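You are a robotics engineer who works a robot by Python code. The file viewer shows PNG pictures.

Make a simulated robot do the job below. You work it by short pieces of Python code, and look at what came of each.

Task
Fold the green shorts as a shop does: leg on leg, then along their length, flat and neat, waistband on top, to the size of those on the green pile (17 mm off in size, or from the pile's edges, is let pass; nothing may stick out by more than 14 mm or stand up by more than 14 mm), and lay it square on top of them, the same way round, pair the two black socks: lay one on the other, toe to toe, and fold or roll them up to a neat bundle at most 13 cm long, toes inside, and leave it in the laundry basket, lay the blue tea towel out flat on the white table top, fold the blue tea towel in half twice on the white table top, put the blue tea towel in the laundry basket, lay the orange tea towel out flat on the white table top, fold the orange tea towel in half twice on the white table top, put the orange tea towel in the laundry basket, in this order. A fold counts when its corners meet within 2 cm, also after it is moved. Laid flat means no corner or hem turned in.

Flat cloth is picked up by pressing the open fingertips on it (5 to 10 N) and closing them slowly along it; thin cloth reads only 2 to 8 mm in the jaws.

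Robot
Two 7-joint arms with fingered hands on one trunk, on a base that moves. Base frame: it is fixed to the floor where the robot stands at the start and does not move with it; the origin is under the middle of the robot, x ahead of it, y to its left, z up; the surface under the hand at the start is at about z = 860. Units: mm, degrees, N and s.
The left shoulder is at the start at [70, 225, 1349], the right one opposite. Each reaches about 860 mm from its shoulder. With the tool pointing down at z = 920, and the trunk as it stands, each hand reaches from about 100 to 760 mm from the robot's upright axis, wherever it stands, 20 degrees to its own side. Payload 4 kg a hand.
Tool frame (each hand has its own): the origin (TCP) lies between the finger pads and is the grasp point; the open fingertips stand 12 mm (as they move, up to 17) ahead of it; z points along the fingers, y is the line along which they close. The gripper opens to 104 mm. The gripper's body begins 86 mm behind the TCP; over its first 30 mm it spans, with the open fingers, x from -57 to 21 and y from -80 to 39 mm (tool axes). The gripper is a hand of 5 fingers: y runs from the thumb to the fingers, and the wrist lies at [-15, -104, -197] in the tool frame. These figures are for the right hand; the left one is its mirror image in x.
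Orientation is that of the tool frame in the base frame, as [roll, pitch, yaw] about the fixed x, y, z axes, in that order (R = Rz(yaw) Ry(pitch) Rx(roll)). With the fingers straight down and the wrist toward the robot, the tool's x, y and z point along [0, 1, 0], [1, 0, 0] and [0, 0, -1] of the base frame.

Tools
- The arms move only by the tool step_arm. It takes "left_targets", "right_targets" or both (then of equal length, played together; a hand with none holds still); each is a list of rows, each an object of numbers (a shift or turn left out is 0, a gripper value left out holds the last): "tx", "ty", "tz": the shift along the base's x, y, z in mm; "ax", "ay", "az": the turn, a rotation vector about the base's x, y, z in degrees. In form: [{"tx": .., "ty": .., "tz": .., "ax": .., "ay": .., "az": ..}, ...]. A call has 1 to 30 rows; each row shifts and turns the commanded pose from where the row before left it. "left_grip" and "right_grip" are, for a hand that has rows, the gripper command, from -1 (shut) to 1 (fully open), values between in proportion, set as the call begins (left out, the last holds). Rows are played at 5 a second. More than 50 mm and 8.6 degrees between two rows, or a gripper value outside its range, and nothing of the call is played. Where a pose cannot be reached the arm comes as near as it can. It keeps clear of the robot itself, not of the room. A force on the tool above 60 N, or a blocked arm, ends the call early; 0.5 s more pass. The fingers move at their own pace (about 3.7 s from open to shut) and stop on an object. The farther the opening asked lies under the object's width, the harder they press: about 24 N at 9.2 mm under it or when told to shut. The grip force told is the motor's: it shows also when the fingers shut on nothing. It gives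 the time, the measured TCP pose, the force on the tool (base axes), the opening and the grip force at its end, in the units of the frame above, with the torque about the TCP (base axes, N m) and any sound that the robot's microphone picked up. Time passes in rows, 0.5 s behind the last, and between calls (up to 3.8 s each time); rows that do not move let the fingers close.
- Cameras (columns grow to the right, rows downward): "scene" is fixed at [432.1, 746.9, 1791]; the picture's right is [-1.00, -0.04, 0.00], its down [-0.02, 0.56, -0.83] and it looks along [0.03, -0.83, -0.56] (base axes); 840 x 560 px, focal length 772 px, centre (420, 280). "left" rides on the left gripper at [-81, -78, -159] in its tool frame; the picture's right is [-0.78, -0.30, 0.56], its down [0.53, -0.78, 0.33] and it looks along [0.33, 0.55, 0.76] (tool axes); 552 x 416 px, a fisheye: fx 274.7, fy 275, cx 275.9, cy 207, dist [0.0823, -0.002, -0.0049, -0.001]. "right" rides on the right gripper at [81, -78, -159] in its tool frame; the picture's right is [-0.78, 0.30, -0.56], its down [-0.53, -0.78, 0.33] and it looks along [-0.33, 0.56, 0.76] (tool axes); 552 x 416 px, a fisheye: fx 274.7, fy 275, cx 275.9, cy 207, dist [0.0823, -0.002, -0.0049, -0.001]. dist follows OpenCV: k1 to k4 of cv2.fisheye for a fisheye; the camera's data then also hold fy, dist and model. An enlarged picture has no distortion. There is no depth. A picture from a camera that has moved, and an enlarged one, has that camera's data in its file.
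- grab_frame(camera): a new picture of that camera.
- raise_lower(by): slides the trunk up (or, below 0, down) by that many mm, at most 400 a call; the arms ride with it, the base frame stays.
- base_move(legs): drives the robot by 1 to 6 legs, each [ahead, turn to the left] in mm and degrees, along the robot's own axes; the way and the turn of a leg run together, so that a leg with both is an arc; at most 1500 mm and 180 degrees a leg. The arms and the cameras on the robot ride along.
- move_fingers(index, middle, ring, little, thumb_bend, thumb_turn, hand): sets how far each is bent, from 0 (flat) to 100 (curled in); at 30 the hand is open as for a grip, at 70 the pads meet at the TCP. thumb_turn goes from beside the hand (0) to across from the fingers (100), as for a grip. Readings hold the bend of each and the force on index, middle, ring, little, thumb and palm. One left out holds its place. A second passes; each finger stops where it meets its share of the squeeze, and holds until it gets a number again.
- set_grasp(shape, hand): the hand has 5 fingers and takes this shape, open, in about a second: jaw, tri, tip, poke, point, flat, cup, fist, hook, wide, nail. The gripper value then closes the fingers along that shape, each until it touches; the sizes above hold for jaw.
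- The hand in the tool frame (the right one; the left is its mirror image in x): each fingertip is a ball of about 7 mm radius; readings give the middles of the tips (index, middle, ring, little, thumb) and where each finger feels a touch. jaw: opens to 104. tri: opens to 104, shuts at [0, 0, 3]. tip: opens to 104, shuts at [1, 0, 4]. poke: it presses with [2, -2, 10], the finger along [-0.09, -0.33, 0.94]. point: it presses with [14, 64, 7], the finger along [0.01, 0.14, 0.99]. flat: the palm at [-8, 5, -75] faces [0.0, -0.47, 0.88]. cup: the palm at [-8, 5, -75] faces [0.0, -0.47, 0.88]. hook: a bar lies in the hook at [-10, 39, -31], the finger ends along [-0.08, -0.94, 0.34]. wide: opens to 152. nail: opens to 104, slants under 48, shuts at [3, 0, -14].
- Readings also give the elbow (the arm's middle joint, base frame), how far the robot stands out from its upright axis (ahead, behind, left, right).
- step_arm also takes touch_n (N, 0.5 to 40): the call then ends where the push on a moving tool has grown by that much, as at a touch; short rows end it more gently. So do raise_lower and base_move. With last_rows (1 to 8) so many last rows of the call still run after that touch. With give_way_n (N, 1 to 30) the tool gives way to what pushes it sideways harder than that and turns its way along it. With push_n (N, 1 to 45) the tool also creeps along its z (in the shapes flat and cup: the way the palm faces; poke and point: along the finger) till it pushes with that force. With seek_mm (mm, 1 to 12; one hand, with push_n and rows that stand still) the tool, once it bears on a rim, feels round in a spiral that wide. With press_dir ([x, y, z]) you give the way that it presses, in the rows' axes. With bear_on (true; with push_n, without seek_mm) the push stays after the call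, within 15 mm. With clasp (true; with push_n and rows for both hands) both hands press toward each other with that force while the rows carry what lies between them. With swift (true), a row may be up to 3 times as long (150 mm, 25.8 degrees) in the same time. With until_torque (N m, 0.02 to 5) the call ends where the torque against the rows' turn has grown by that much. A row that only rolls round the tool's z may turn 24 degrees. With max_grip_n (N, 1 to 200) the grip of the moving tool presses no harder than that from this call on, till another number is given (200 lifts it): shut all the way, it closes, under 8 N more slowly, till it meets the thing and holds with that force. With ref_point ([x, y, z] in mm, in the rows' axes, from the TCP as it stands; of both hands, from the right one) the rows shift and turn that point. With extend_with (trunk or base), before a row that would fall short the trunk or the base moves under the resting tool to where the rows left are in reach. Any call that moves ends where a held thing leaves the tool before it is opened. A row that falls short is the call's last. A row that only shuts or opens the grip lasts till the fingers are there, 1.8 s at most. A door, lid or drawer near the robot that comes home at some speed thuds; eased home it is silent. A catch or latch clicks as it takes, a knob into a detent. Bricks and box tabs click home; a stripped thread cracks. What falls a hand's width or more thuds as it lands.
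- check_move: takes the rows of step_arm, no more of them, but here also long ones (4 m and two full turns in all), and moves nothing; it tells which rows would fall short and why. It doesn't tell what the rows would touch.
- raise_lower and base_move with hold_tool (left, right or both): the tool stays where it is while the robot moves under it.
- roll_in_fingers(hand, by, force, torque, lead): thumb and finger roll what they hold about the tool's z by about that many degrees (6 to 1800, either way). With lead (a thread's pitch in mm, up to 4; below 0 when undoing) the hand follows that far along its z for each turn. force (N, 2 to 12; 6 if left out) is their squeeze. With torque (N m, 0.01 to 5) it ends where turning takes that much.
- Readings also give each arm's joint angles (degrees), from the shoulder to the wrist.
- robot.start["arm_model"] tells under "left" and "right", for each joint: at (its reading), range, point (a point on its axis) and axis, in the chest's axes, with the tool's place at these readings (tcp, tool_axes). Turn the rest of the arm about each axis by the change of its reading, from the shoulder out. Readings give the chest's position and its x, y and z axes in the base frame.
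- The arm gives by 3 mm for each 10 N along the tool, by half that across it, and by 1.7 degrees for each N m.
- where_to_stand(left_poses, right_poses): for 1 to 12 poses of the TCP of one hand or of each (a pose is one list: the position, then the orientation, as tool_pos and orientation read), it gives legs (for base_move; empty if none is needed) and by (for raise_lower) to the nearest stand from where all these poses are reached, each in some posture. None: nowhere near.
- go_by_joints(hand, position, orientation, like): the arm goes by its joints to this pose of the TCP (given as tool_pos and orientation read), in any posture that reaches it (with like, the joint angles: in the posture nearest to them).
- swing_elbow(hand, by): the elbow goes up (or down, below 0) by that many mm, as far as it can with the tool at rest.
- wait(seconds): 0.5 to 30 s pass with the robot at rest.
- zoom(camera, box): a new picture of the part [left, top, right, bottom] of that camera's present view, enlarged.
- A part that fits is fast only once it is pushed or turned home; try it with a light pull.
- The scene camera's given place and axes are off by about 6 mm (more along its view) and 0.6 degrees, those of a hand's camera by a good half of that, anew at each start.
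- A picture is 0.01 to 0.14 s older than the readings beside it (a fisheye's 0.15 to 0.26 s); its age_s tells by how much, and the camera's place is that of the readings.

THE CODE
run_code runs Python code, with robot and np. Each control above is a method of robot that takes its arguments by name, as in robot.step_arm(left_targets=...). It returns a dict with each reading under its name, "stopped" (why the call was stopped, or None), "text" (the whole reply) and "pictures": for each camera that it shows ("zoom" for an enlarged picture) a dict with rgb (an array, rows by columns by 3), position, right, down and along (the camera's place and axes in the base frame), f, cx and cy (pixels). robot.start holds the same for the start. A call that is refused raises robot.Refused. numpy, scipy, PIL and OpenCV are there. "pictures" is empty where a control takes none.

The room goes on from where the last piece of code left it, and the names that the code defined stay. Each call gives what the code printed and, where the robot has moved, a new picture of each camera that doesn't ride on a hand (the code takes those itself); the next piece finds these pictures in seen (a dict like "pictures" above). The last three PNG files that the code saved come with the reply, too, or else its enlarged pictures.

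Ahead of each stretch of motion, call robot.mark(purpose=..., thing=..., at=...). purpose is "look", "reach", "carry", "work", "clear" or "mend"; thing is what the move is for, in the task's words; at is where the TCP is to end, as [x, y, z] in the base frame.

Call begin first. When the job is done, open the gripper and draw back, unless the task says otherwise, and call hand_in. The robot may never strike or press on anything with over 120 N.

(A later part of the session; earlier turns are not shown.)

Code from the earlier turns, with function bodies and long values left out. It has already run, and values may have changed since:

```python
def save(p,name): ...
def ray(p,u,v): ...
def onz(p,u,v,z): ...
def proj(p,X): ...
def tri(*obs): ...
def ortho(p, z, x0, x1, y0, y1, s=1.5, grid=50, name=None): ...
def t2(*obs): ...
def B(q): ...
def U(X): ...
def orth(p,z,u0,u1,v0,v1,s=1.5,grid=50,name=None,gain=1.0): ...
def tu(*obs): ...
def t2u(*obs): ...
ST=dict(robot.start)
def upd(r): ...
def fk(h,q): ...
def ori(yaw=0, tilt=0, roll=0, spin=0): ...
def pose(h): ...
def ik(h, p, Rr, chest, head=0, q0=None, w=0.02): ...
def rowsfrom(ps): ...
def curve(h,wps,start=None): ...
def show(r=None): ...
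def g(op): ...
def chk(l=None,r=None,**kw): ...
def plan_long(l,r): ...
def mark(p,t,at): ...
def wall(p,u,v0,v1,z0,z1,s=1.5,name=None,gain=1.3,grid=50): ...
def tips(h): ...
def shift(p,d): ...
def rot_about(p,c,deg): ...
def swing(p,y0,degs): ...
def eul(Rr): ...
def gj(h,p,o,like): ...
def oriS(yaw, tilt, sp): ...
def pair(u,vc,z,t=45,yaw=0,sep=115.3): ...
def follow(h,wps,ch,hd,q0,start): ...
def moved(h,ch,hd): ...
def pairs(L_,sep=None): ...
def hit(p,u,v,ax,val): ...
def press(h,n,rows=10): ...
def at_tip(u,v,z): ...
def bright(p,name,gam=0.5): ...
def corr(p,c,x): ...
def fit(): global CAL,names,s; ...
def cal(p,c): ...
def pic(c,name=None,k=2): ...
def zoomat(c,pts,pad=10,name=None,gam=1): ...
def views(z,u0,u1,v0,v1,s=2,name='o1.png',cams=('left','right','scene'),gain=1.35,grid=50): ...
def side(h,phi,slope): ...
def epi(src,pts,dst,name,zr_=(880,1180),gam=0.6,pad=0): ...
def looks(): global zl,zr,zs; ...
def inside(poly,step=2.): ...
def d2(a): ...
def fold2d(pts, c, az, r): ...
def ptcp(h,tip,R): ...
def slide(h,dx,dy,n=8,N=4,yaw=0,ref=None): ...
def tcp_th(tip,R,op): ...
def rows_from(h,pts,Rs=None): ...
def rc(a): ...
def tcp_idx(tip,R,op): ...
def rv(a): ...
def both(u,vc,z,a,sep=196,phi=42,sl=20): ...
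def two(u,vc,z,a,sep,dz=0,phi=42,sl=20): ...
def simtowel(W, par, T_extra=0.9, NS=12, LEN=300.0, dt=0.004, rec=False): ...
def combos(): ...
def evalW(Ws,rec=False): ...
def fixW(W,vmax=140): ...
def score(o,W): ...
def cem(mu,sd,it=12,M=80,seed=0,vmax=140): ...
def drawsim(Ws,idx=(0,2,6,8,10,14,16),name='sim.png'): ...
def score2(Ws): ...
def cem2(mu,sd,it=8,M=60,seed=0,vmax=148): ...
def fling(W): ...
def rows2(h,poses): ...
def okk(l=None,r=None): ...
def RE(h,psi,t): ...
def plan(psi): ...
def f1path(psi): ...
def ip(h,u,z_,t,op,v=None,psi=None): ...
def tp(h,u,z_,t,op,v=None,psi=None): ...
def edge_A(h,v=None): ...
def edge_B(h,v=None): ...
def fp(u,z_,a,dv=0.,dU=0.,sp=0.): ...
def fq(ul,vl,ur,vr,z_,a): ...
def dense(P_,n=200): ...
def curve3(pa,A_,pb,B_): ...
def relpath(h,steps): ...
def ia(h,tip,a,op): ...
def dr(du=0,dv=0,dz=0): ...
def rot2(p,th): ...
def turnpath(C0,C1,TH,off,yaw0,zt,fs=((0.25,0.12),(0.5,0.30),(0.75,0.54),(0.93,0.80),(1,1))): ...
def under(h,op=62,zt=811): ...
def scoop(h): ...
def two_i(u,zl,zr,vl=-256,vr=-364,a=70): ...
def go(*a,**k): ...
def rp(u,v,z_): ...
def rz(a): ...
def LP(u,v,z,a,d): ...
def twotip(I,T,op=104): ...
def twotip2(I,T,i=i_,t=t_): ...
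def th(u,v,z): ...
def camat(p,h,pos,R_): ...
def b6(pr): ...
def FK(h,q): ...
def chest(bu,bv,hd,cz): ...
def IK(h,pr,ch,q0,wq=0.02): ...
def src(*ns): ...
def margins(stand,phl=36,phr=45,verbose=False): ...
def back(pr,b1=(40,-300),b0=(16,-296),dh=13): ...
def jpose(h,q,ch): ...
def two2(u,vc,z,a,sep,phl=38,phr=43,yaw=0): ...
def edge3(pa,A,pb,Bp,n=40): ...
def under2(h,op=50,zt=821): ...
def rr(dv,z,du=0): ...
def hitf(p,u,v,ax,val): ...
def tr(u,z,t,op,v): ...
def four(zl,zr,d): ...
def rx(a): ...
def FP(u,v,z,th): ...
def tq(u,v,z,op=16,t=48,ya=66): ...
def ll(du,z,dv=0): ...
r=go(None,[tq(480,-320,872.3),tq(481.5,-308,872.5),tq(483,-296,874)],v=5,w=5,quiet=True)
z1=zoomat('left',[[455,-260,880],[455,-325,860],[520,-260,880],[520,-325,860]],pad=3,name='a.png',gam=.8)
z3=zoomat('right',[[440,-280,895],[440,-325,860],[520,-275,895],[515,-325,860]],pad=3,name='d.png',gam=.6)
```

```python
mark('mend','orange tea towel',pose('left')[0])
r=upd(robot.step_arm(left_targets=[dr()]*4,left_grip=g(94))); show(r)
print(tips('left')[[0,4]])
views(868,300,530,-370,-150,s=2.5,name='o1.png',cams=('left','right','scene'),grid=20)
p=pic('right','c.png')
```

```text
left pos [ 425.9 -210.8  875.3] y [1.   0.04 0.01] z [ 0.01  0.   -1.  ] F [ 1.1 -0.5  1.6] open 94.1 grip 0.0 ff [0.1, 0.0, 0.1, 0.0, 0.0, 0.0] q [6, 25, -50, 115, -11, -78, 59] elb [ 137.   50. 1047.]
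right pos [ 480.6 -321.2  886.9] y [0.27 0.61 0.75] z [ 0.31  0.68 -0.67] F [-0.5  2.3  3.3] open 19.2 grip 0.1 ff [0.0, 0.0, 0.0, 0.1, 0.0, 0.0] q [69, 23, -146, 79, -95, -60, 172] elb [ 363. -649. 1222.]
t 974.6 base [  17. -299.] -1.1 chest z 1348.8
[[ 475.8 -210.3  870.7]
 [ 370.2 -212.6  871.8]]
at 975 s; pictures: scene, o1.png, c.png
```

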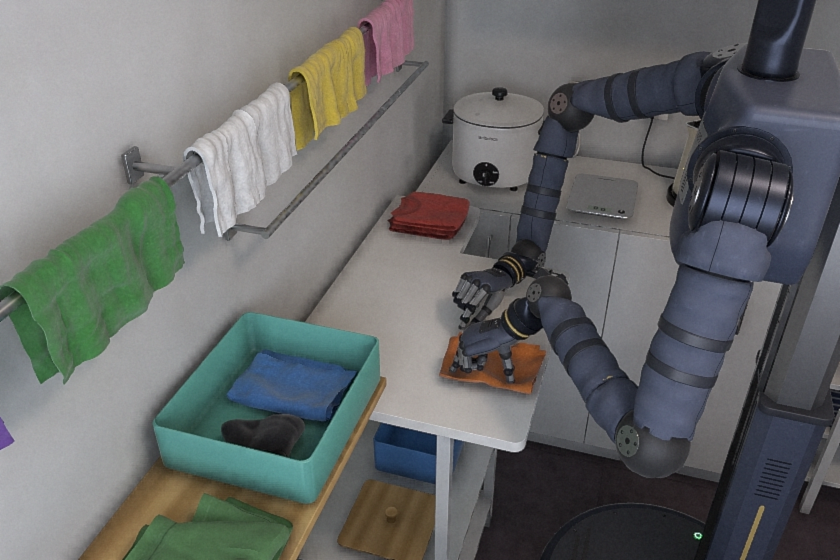

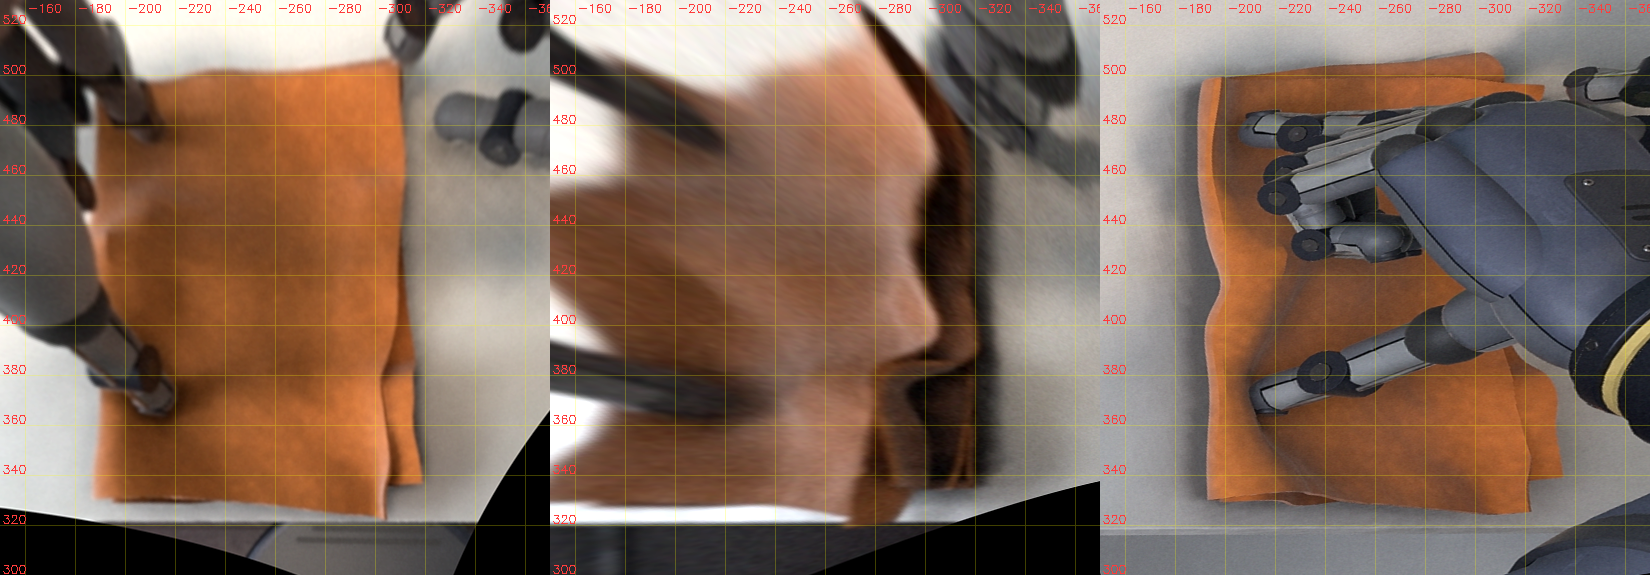

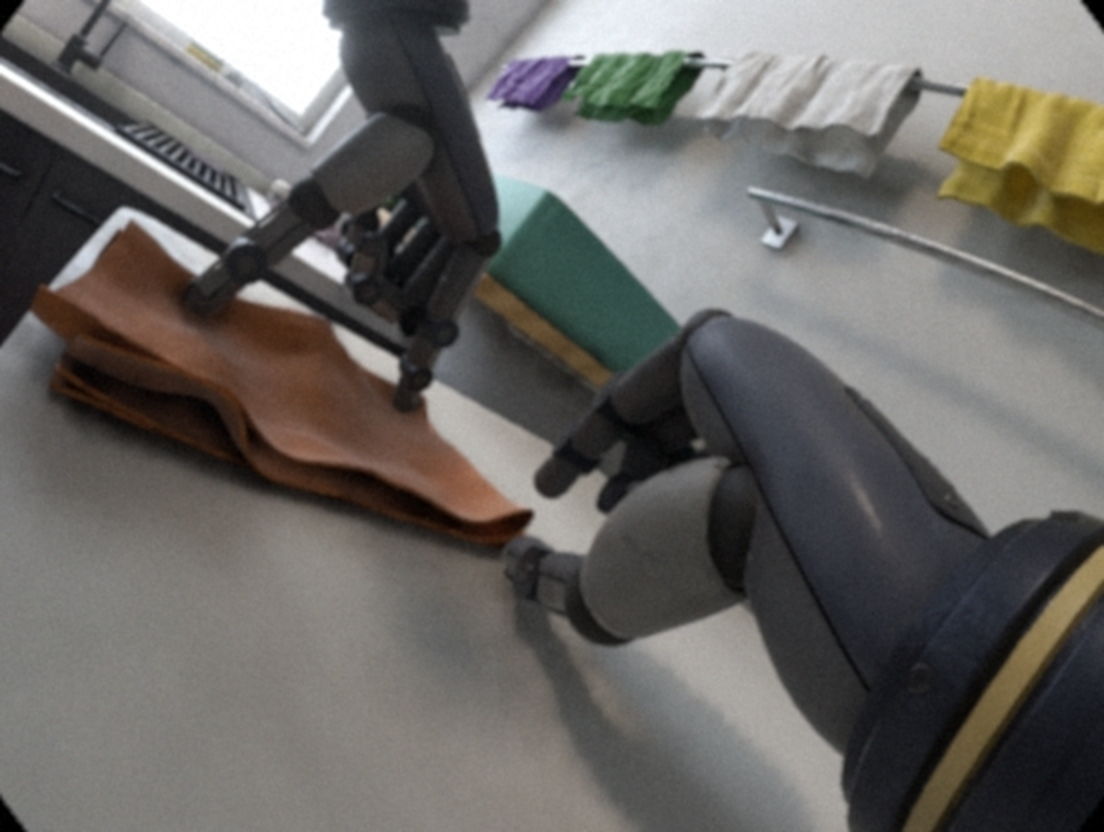

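```python
print(ST['left_bend'],robot.start['arm_model']['right']['range'])
for ya,t in ((60,48),(55,48),(50,48),(55,42),(50,52),(45,50),(60,40)):
    W=[tq(u,v,z,16,t,ya) for u,v,z in ((474,-330,874),(479,-318,872.3),(481.5,-308,872.5),(484,-296,874),(500,-296,884),(506,-298,880))]
    ok,tx=okk(None,W); print(ya,t,ok,tx[:330].replace('\n',' ') if not ok else '')
```

```text
[35.0, 93.0, 95.0, 97.0, 35.0, 98.0] [[-66.0, 170.0], [-23.0, 147.0], [-147.0, 147.0], [2.0, 144.0], [-164.0, 164.0], [-115.0, 115.0], [-172.0, 172.0]]
60 48 True 
55 48 True 
50 48 True 
55 42 True 
50 52 True 
45 50 True 
60 40 True
at 975 s; pictures: scene
```

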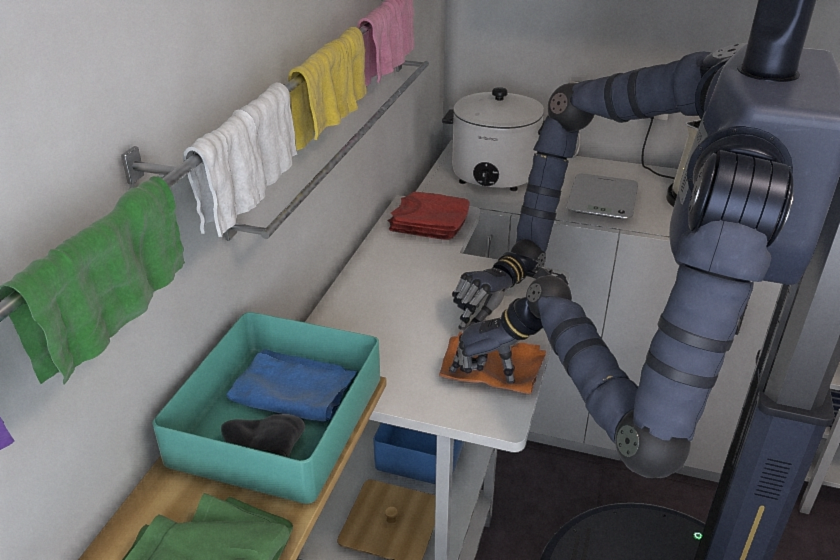

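```python
def tq(u,v,z,op=16,t=48,ya=55): return tp('right',u,z,t,op,v=v,psi=ya)
mark('mend','orange tea towel',tq(484,-296,874)[0])
r=upd(robot.move_fingers(hand='left',index=35,thumb_bend=35))
f0=ST['left_ft_force'][2]; pl,Rl=pose('left')
r=go([(pl+[0,0,-3],Rl)],[tq(476,-328,873.5,19,ya=59),tq(480,-322,872.5,19)],n=5,quiet=True)
print(tips('left')[[0,4]],ST['left_ft_force'][2]-f0,ST['left_grasp_force'],tips('right')[[0,4]]); show()
z1=zoomat('left',[[455,-260,880],[455,-325,860],[520,-260,880],[520,-325,860]],pad=3,name='a.png',gam=.8)
z3=zoomat('right',[[440,-280,895],[440,-325,860],[520,-275,895],[515,-325,860]],pad=3,name='d.png',gam=.6)
```

```text
Traceback (most recent call last):
  File "code381", line 5, in <module>
    r=go([(pl+[0,0,-3],Rl)],[tq(476,-328,873.5,19,ya=59),tq(480,-322,872.5,19)],n=5,quiet=True)
  File "code251", line 4, in go
    q=k.get('quiet',False); res=_go(*a,**k)
                                ~~~^^^^^^^^
  File "code6", line 77, in go
    out,_=plan(l,r,v,w,n,ease,sl,sr)
          ~~~~^^^^^^^^^^^^^^^^^^^^^^
AssertionError
at 976 s; pictures: scene
```

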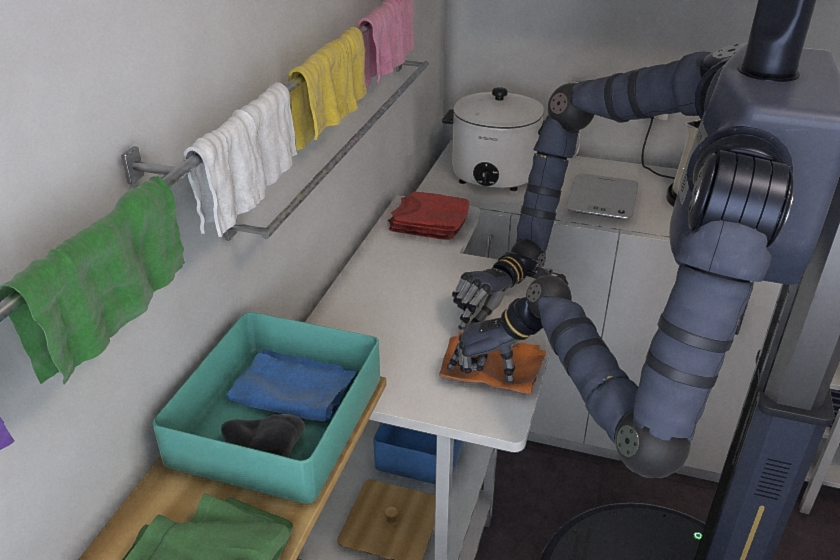

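```python
show(); print(tips('left')[[0,4]])
f0=ST['left_ft_force'][2]; pl,Rl=pose('left')
r=go([(pl+[0,0,-1.5],Rl),(pl+[0,0,-3],Rl)],[tq(476,-328,873.5,19,ya=59),tq(480,-322,872.5,19)],n=5,quiet=True)
print(tips('left')[[0,4]],ST['left_ft_force'][2]-f0,ST['left_grasp_force'],tips('right')[[0,4]]); show()
z1=zoomat('left',[[455,-260,880],[455,-325,860],[520,-260,880],[520,-325,860]],pad=3,name='a.png',gam=.8)
z3=zoomat('right',[[440,-280,895],[440,-325,860],[520,-275,895],[515,-325,860]],pad=3,name='d.png',gam=.6)
```

```text
left pos [ 426.1 -210.8  875.4] y [1.   0.04 0.01] z [ 0.01  0.   -1.  ] F [ 1.1 -0.5  1.7] open 94.7 grip 0.1 ff [0.0, 0.0, 0.0, 0.0, 0.0, 0.1] q [6, 25, -50, 115, -11, -78, 59] elb [ 137.   50. 1047.]
right pos [ 480.6 -321.1  886.9] y [0.27 0.61 0.75] z [ 0.31  0.68 -0.67] F [-0.5  2.3  3.3] open 19.2 grip 0.1 ff [0.1, 0.1, 0.1, 0.0, 0.0, 0.0] q [69, 23, -146, 79, -95, -60, 172] elb [ 363. -649. 1222.]
t 975.8 base [  17. -299.] -1.1 chest z 1348.8
[[ 482.7 -214.1  871.9]
 [ 373.3 -212.9  871.5]]
[[ 479.9 -215.2  868.4]
 [ 372.3 -212.5  869.3]] 8.600000000000001 0.0 [[ 492.7 -303.7  894.4]
 [ 479.2 -322.   873.3]]
left pos [ 426.2 -210.9  872.2] y [1.   0.04 0.01] z [ 0.01  0.   -1.  ] F [ 2.3 -0.2 10.3] open 93.0 grip 0.0 ff [0.0, 0.1, 0.1, 0.0, 0.0, 0.1] q [6, 25, -49, 114, -11, -77, 59] elb [ 136.   50. 1047.]
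right pos [ 485.  -314.4  886. ] y [0.39 0.55 0.74] z [ 0.42  0.61 -0.67] F [-0.1  2.6  3. ] open 19.2 grip 0.1 ff [0.0, 0.0, 0.0, 0.0, 0.1, 0.0] q [61, 29, -132, 84, -89, -52, 159] elb [ 334. -675. 1194.]
t 977.2 base [  17. -299.] -1.1 chest z 1349.1
at 977 s; pictures: scene, a.png, d.png
```

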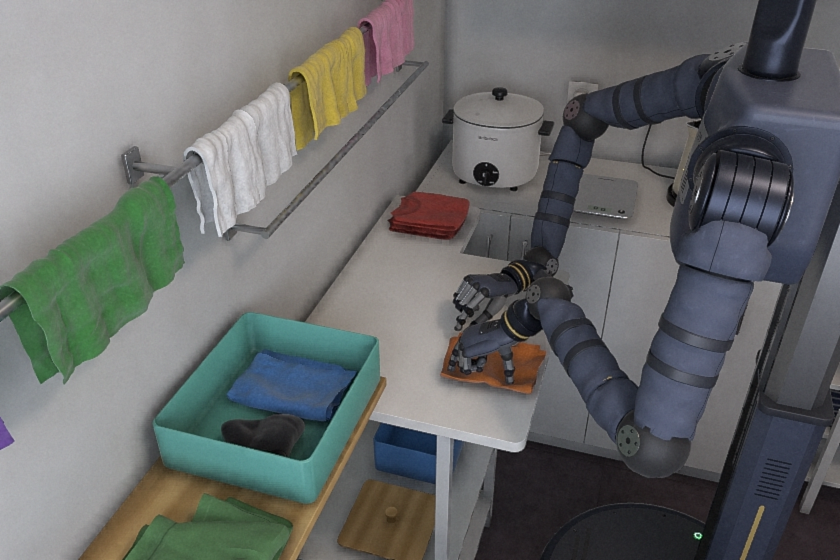

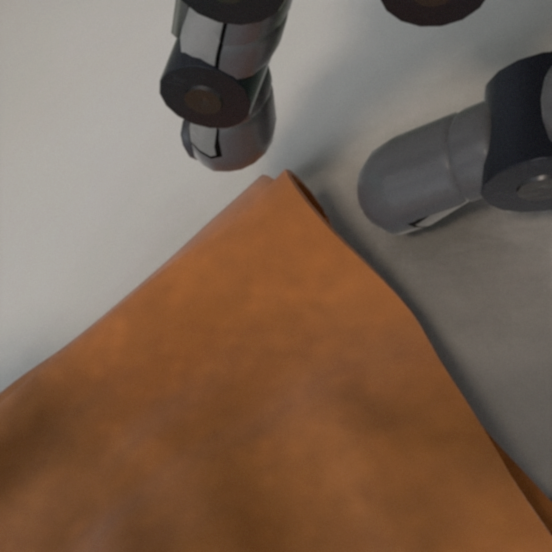

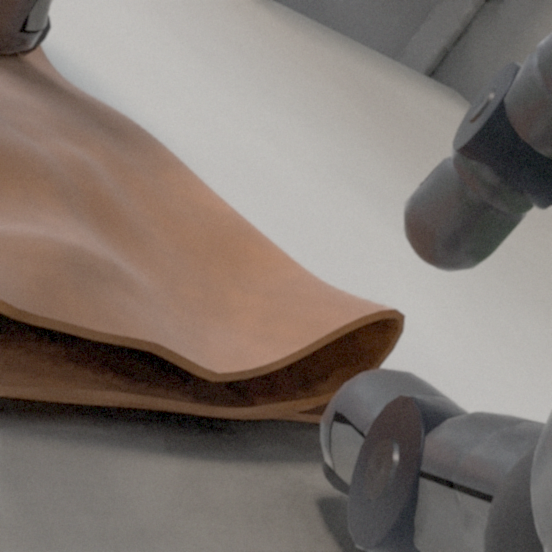

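```python
ap,e=tu((z1,288,171),(z3,403,317)); print('apex',ap,e,'base fe',hitf(z1,264,176,2,864))
for n,uv in dict(k=(220,377),t1=(290,360),t2=(345,328),b2=(280,405),b3=(340,385)).items():
    print(n,[hitf(z3,*uv,1,v).tolist() for v in (-308,-311)])
u0=ap[0]-8
r=go(None,[tq(u0,-314,872.3,19),tq(u0+1,-306,872.8,19),tq(u0+2.5,-296,874,19)],v=4,w=5,quiet=True)
print(tips('right')[[0,4]],U(ST['right_ft_force']).round(1),tips('left')[[0,4]])
z1=zoomat('left',[[455,-260,880],[455,-325,860],[520,-260,880],[520,-325,860]],pad=3,name='a.png',gam=.8)
z3=zoomat('right',[[440,-280,895],[440,-325,860],[520,-275,895],[515,-325,860]],pad=3,name='d.png',gam=.6)
```

```text
apex [ 490.2 -308.8  881.5] [0.3, 0.3] base fe [ 509.  -306.3  864. ]
k [[465.9, -308.0, 867.5], [461.6, -311.0, 869.6]]
t1 [[476.1, -308.0, 871.5], [471.5, -311.0, 873.5]]
t2 [[482.0, -308.0, 877.7], [477.2, -311.0, 879.4]]
b2 [[480.6, -308.0, 864.5], [475.9, -311.0, 866.7]]
b3 [[489.6, -308.0, 868.9], [484.6, -311.0, 871.0]]
[[ 498.  -277.   896.9]
 [ 484.5 -295.3  875.8]] [0.4 2.1 2.5] [[ 479.9 -215.1  868.4]
 [ 372.3 -212.4  869.3]]
at 979 s; pictures: scene, a.png, d.png
```

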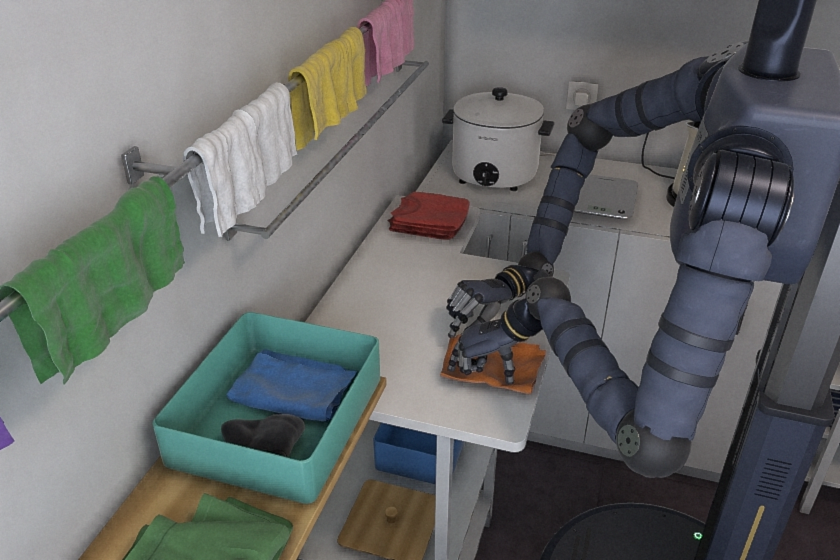

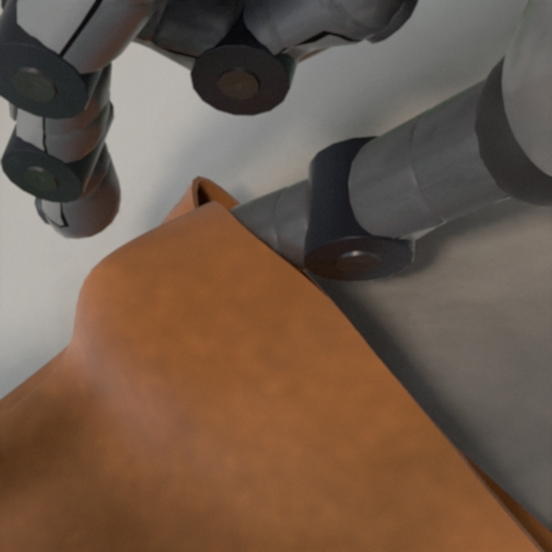

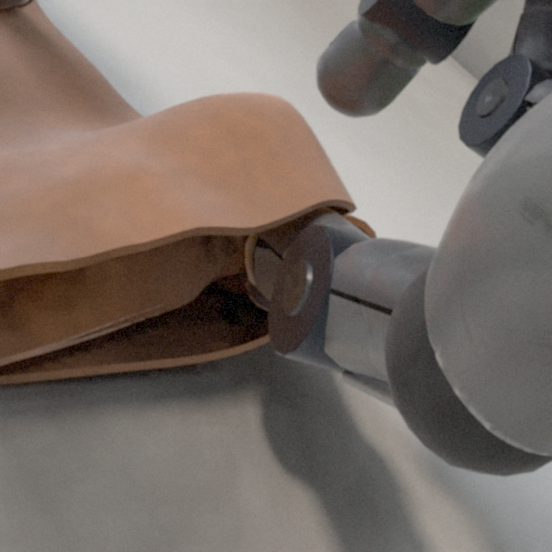

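```python
z3=zoomat('right',[[455,-280,895],[455,-312,860],[500,-275,895],[495,-312,860]],pad=2,name='d.png',gam=.45)
z6=zoomat('scene',[(450,-240,860),(520,-240,860),(520,-325,900),(450,-325,900)],pad=3,name='b.png',gam=0.7)
p=pic('right','c.png')
```

```text
at 979 s; pictures: d.png, b.png, c.png
```

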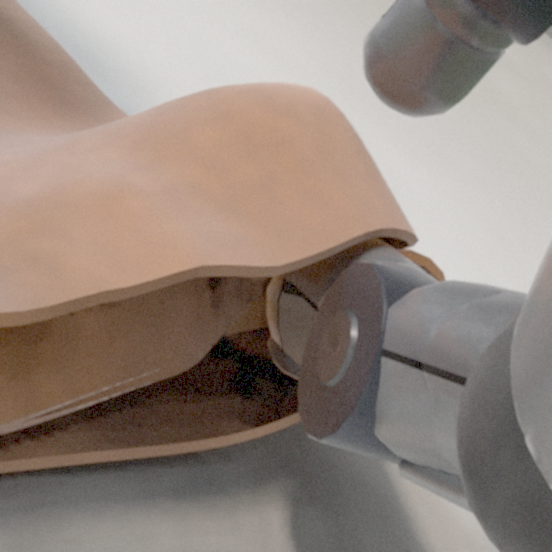

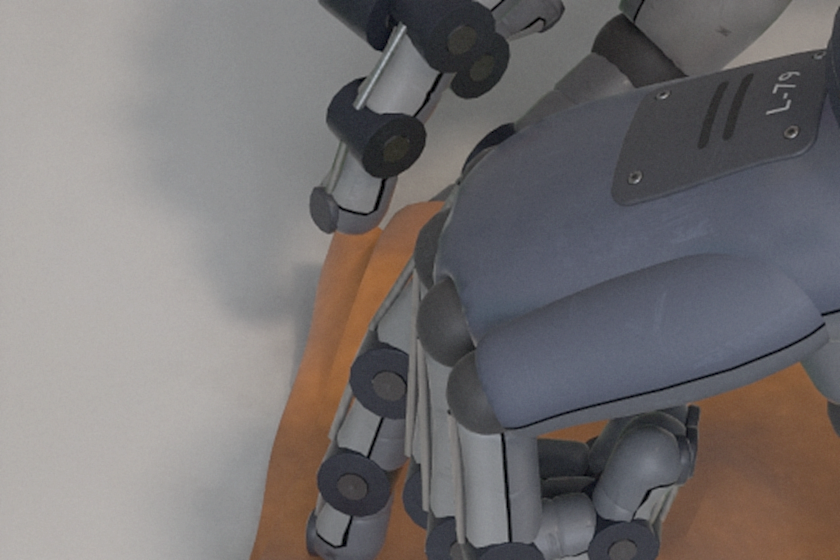

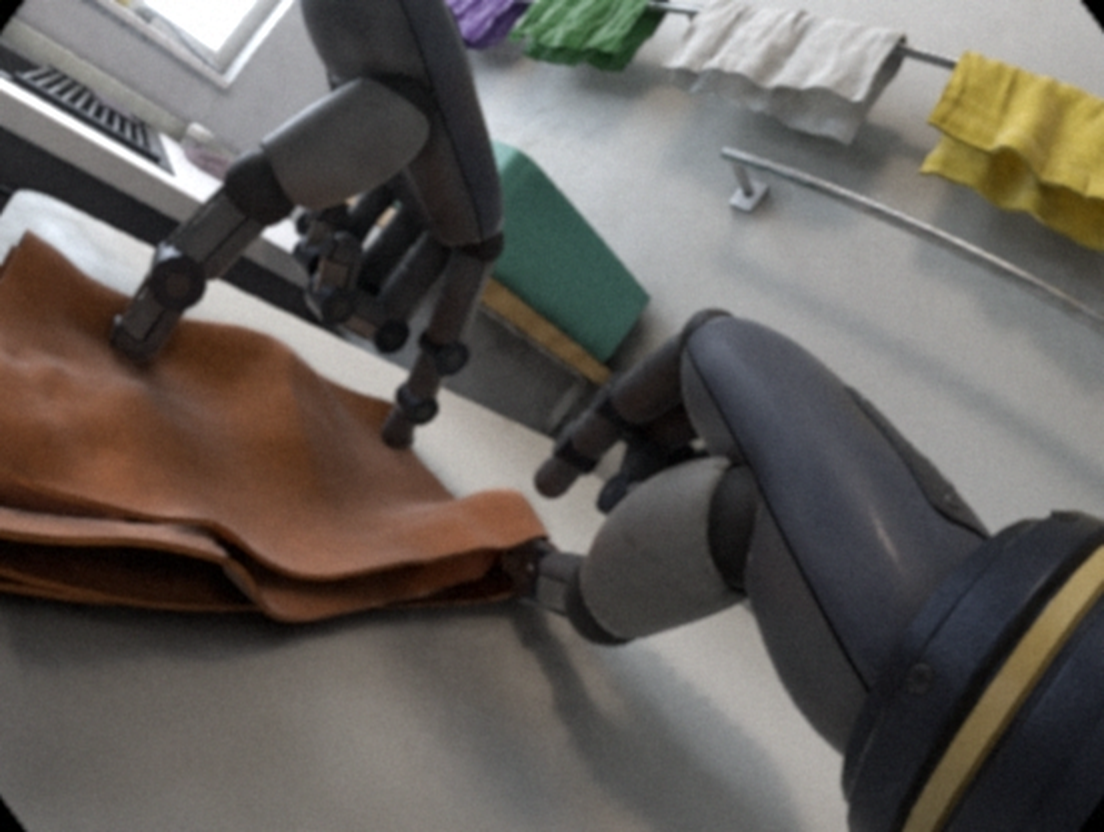

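```python
r=go(None,[tq(485.5,-297,880,19),tq(486,-299,886,19)],v=4,w=5,quiet=True)
print(tips('right')[[0,4]],U(ST['right_ft_force']).round(1))
z1=zoomat('left',[[455,-260,880],[455,-325,860],[520,-260,880],[520,-325,860]],pad=3,name='a.png',gam=.8)
z3=zoomat('right',[[445,-280,905],[445,-315,860],[510,-275,905],[505,-315,860]],pad=2,name='d.png',gam=.45)
```

```text
[[ 499.6 -280.7  908.5]
 [ 486.1 -299.   887.4]] [1.1 2.6 2.2]
at 981 s; pictures: scene, a.png, d.png
```

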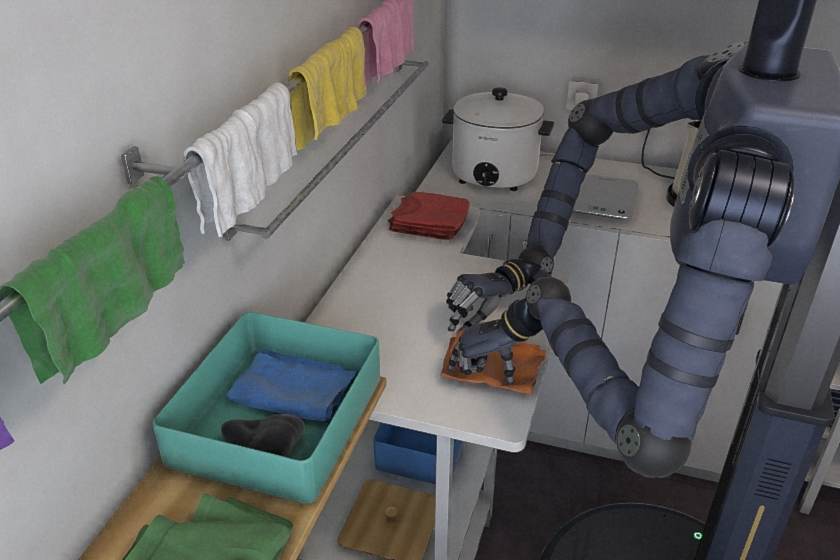

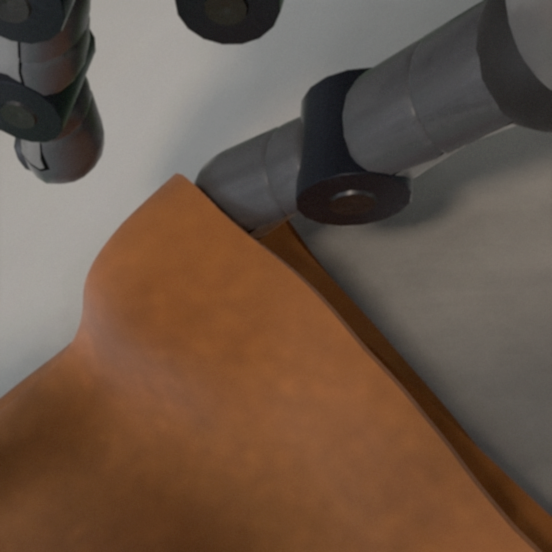

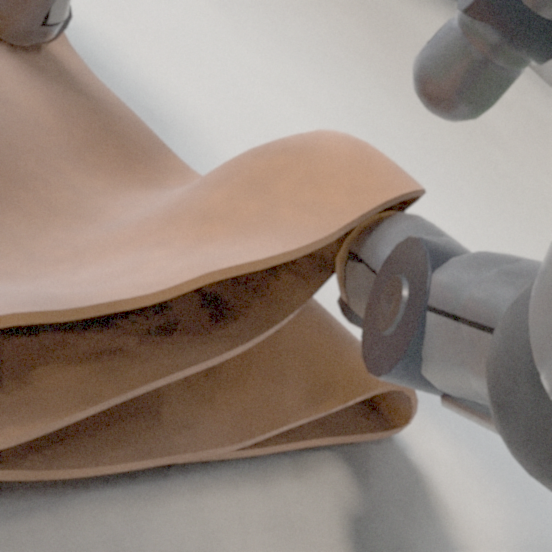

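```python
print('apex',tu((z1,180,175),(z3,423,191)),'base fe',hitf(z3,416,405,2,864))
r=go(None,[tq(497,-298,885,19),tq(508,-295.5,883,19)],v=4,w=5,quiet=True)
print(tips('right')[[0,4]],U(ST['right_ft_force']).round(1))
z1=zoomat('left',[[465,-260,880],[465,-325,860],[535,-260,880],[535,-325,860]],pad=3,name='a.png',gam=.8)
z3=zoomat('right',[[460,-280,905],[460,-315,860],[530,-275,905],[525,-315,860]],pad=2,name='d.png',gam=.45)
views(872,300,540,-350,-160,s=2.5,name='o1.png',cams=('left','scene'),grid=20)
```

```text
apex (array([ 489.9, -294.2,  896.3]), [0.3, 0.3]) base fe [ 515.5 -301.6  864. ]
[[ 521.4 -276.3  905.1]
 [ 508.  -294.4  883.8]] [-1.   3.2  1.9]
at 983 s; pictures: scene, a.png, d.png, o1.png
```

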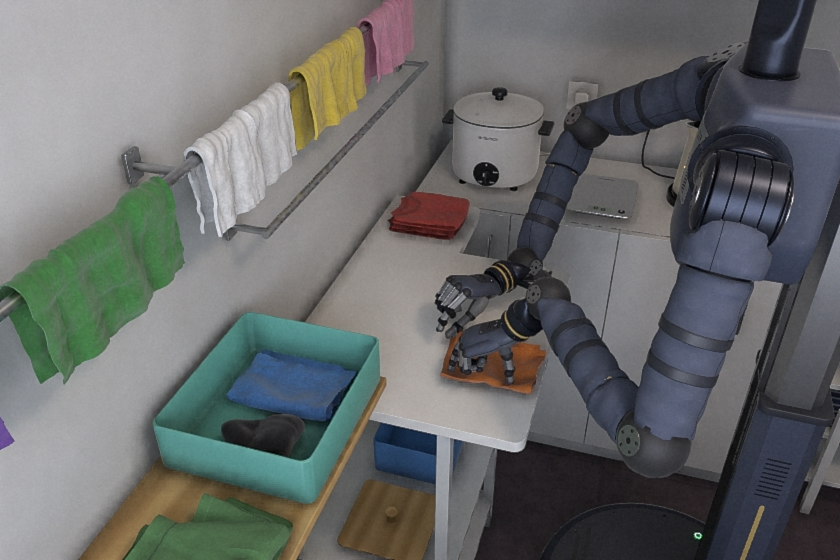

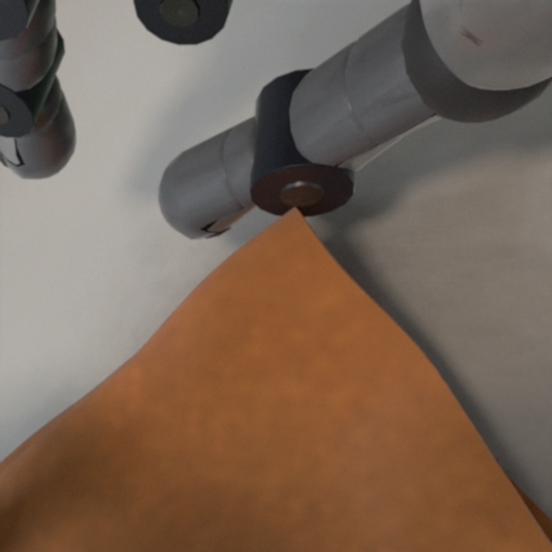

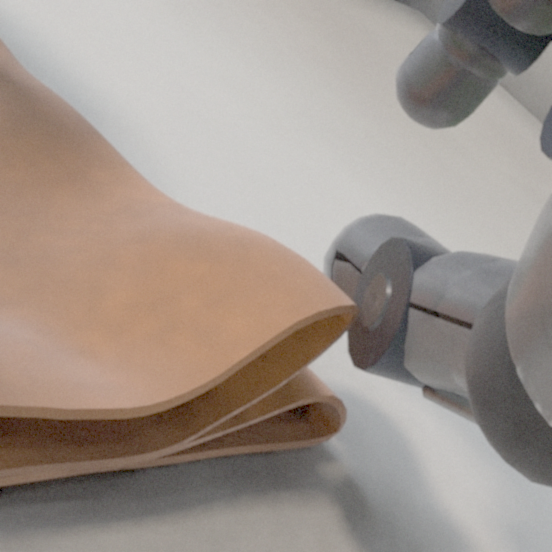

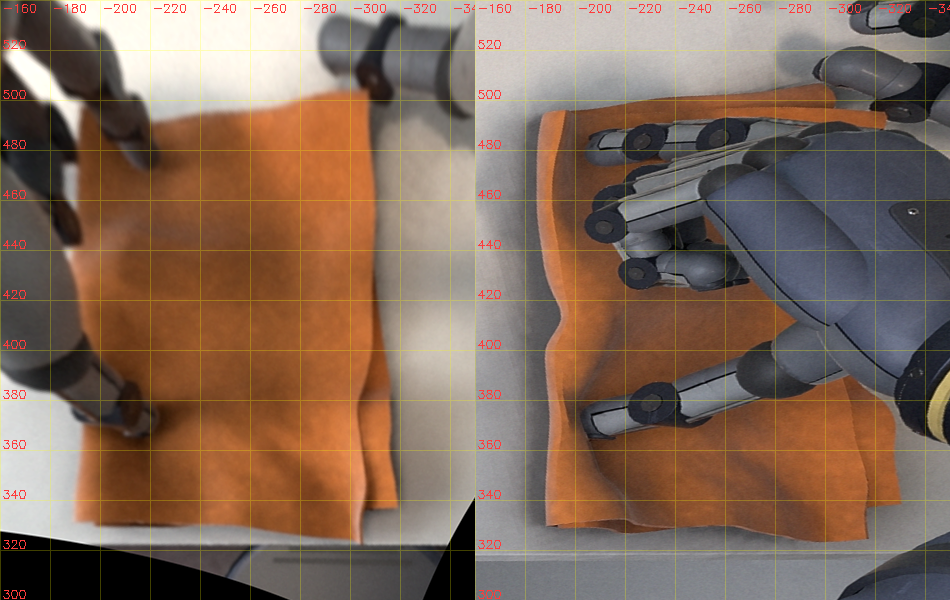

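```python
print('apex',tu((z1,295,208),(z3,354,308)),'base fe',hitf(z3,345,412,2,864))
W=[tq(508,-297,900,19,t=44),tq(488,-296,903,19,t=39),tq(463,-294,892,19,t=36)]
S=[tq(462,-293,867,19,t=36),tq(486,-291,867,19,t=36)]
ok,t=okk(None,W+S); print(ok,t[:300] if not ok else '')
if ok:
    mark('mend','orange tea towel',S[-1][0])
    r=go(None,W,v=12,w=5,quiet=True); f0=ST['right_ft_force'][2]
    r=go(None,S[:1],v=7,w=5,quiet=True)
    print(tips('right')[[0,4]],ST['right_ft_force'][2]-f0,ST['right_grasp_force'])
    z1=zoomat('left',[[435,-260,880],[435,-325,860],[525,-260,880],[525,-325,860]],pad=3,name='a.png',gam=.8)
    z3=zoomat('right',[[420,-280,895],[420,-315,860],[520,-275,895],[515,-315,860]],pad=2,name='d.png',gam=.55)
    views(872,300,540,-350,-160,s=2.5,name='o1.png',cams=('left','scene'),grid=20)
```

```text
apex (array([ 490.3, -306.2,  885.1]), [0.0, 0.0]) base fe [ 512.7 -303.   864. ]
True 
[[ 478.3 -271.   886.2]
 [ 464.1 -291.   870.6]] 4.3 0.2
at 986 s; pictures: scene, a.png, d.png, o1.png
```

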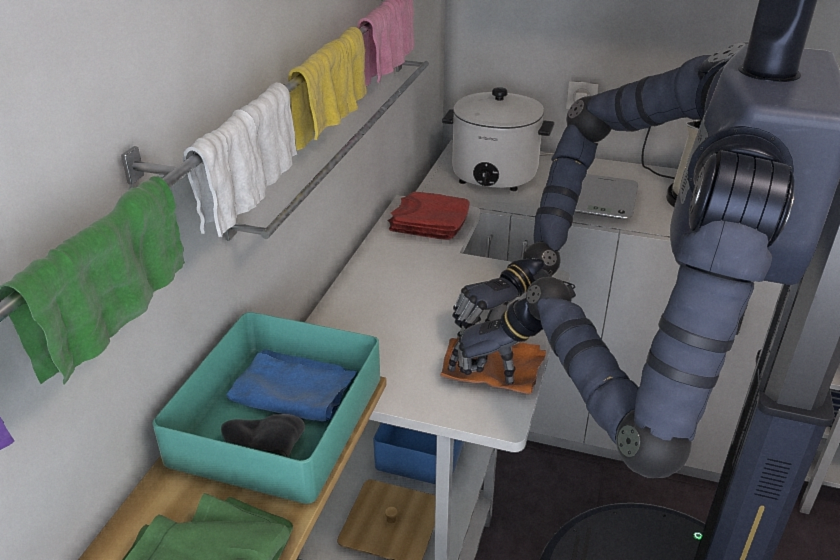

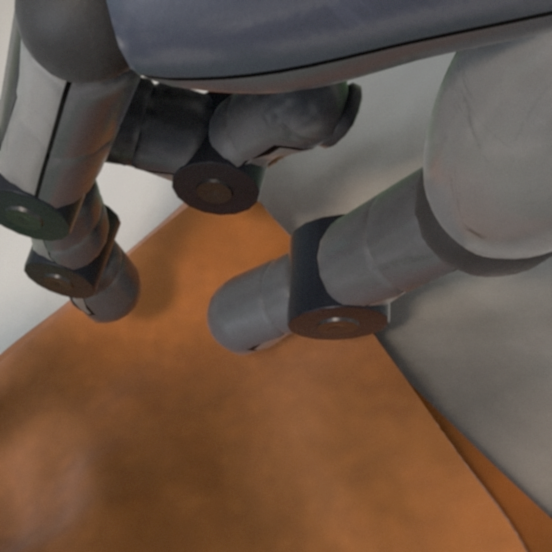

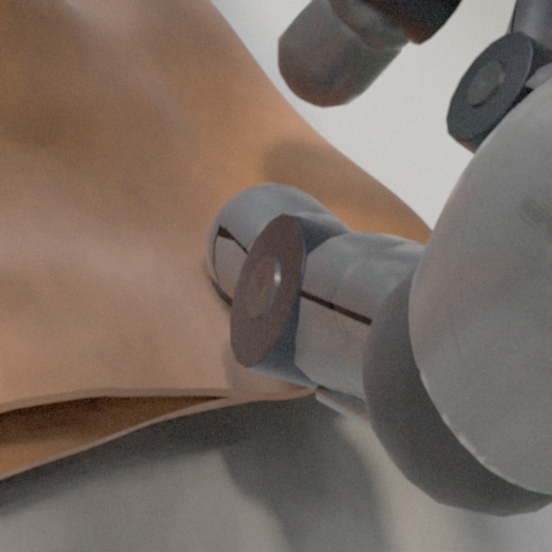

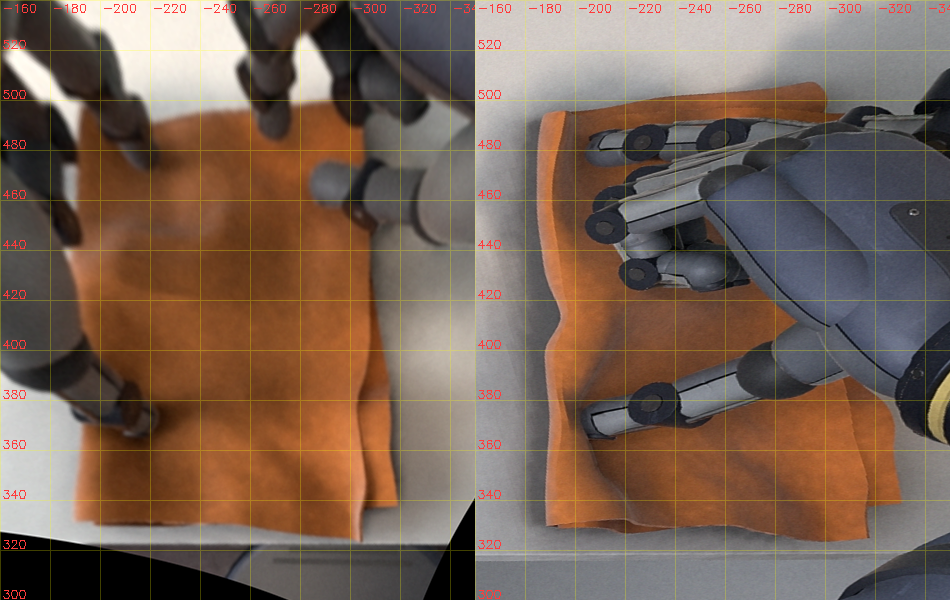

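```python
s0=tq(462,-293,867,19,t=36); s1=tq(479,-291.5,867.5,19,t=36)
r=go(None,[s1],n=6,quiet=True,sr=s0)
print(tips('right')[[0,4]],U(ST['right_ft_force']).round(1),ST['right_grasp_force'],tips('left')[[0,4]])
z3=zoomat('right',[[320,-280,895],[320,-325,860],[520,-275,895],[515,-315,860]],pad=2,name='d.png',gam=.6)
z1=zoomat('left',[[320,-190,880],[320,-325,860],[525,-190,880],[525,-325,860]],pad=3,name='a.png',gam=.8)
views(872,300,540,-350,-160,s=2.5,name='o1.png',cams=('left','scene'),grid=20)
```

```text
[[ 493.3 -268.1  888. ]
 [ 476.5 -287.5  871. ]] [-3.8  4.6  8.9] 0.0 [[ 479.2 -215.   868.7]
 [ 372.7 -212.6  869.4]]
at 988 s; pictures: scene, d.png, a.png, o1.png
```

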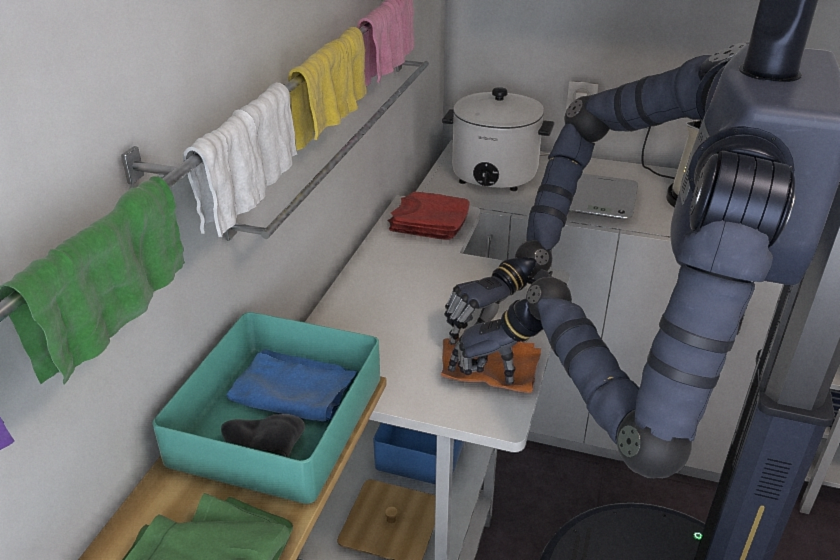

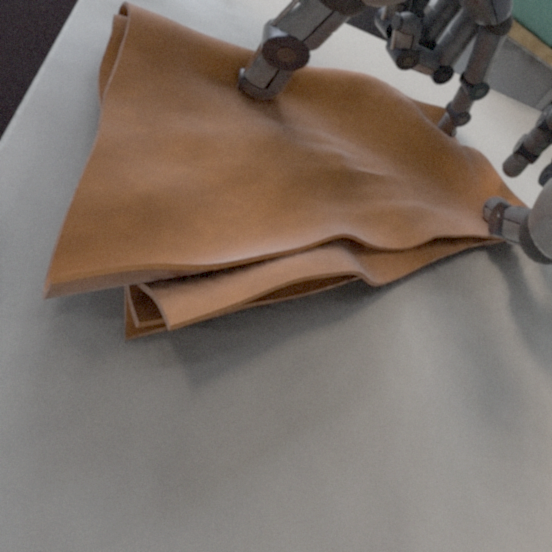

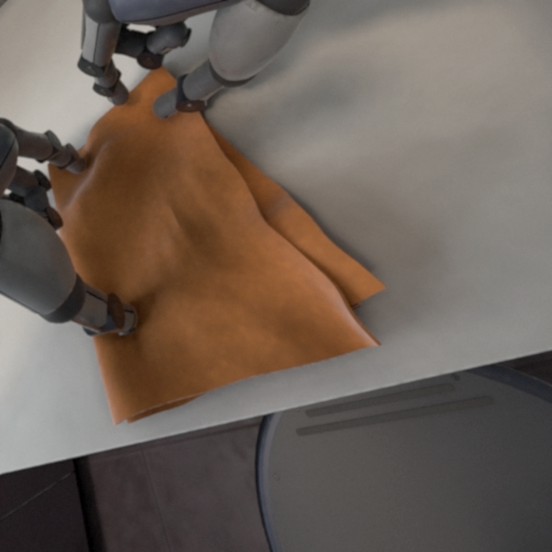

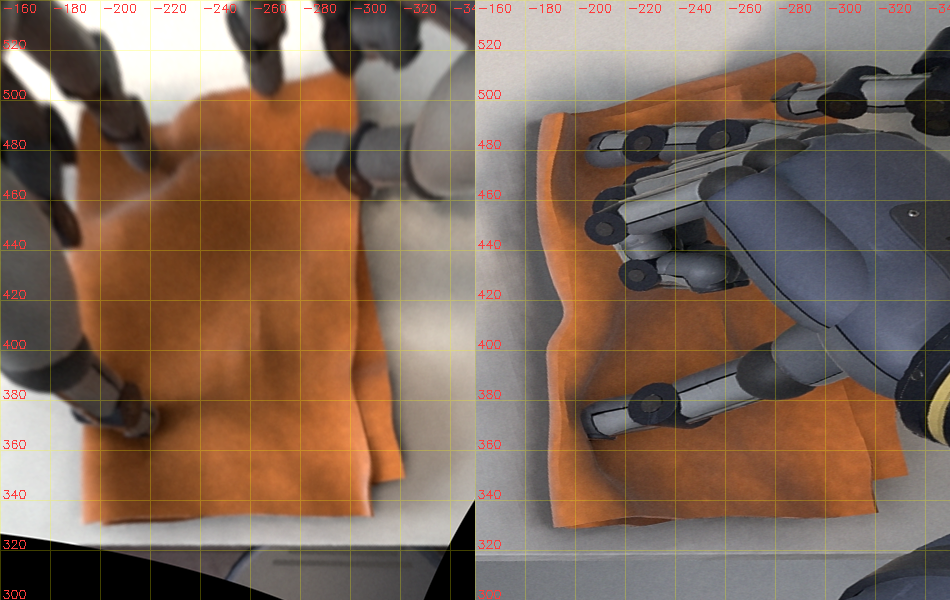

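```python
r=go(None,[tq(481,-290,870.5,19,t=36),tq(483,-289.5,872.5,19,t=36),tq(484,-289.5,875,19,t=36)],v=1.6,quiet=True,ease=False,sr=s1)
print(tips('right')[[0,4]],U(ST['right_ft_force']).round(1))
views(872,300,540,-350,-160,s=2.5,name='o2.png',cams=('left','scene'),grid=20)
r=go(None,[tq(480,-300,896,19,t=36),tq(440,-345,905,19,t=36)],v=14,quiet=True)
views(872,300,540,-350,-160,s=2.5,name='o1.png',cams=('left','scene'),grid=20)
z3=zoomat('right',[[320,-280,895],[320,-325,860],[520,-275,895],[515,-315,860]],pad=2,name='d.png',gam=.6)
```

```text
[[ 499.7 -267.2  892.2]
 [ 485.3 -292.9  873. ]] [-1.7  3.8  3. ]
at 992 s; pictures: scene, o2.png, o1.png, d.png
```

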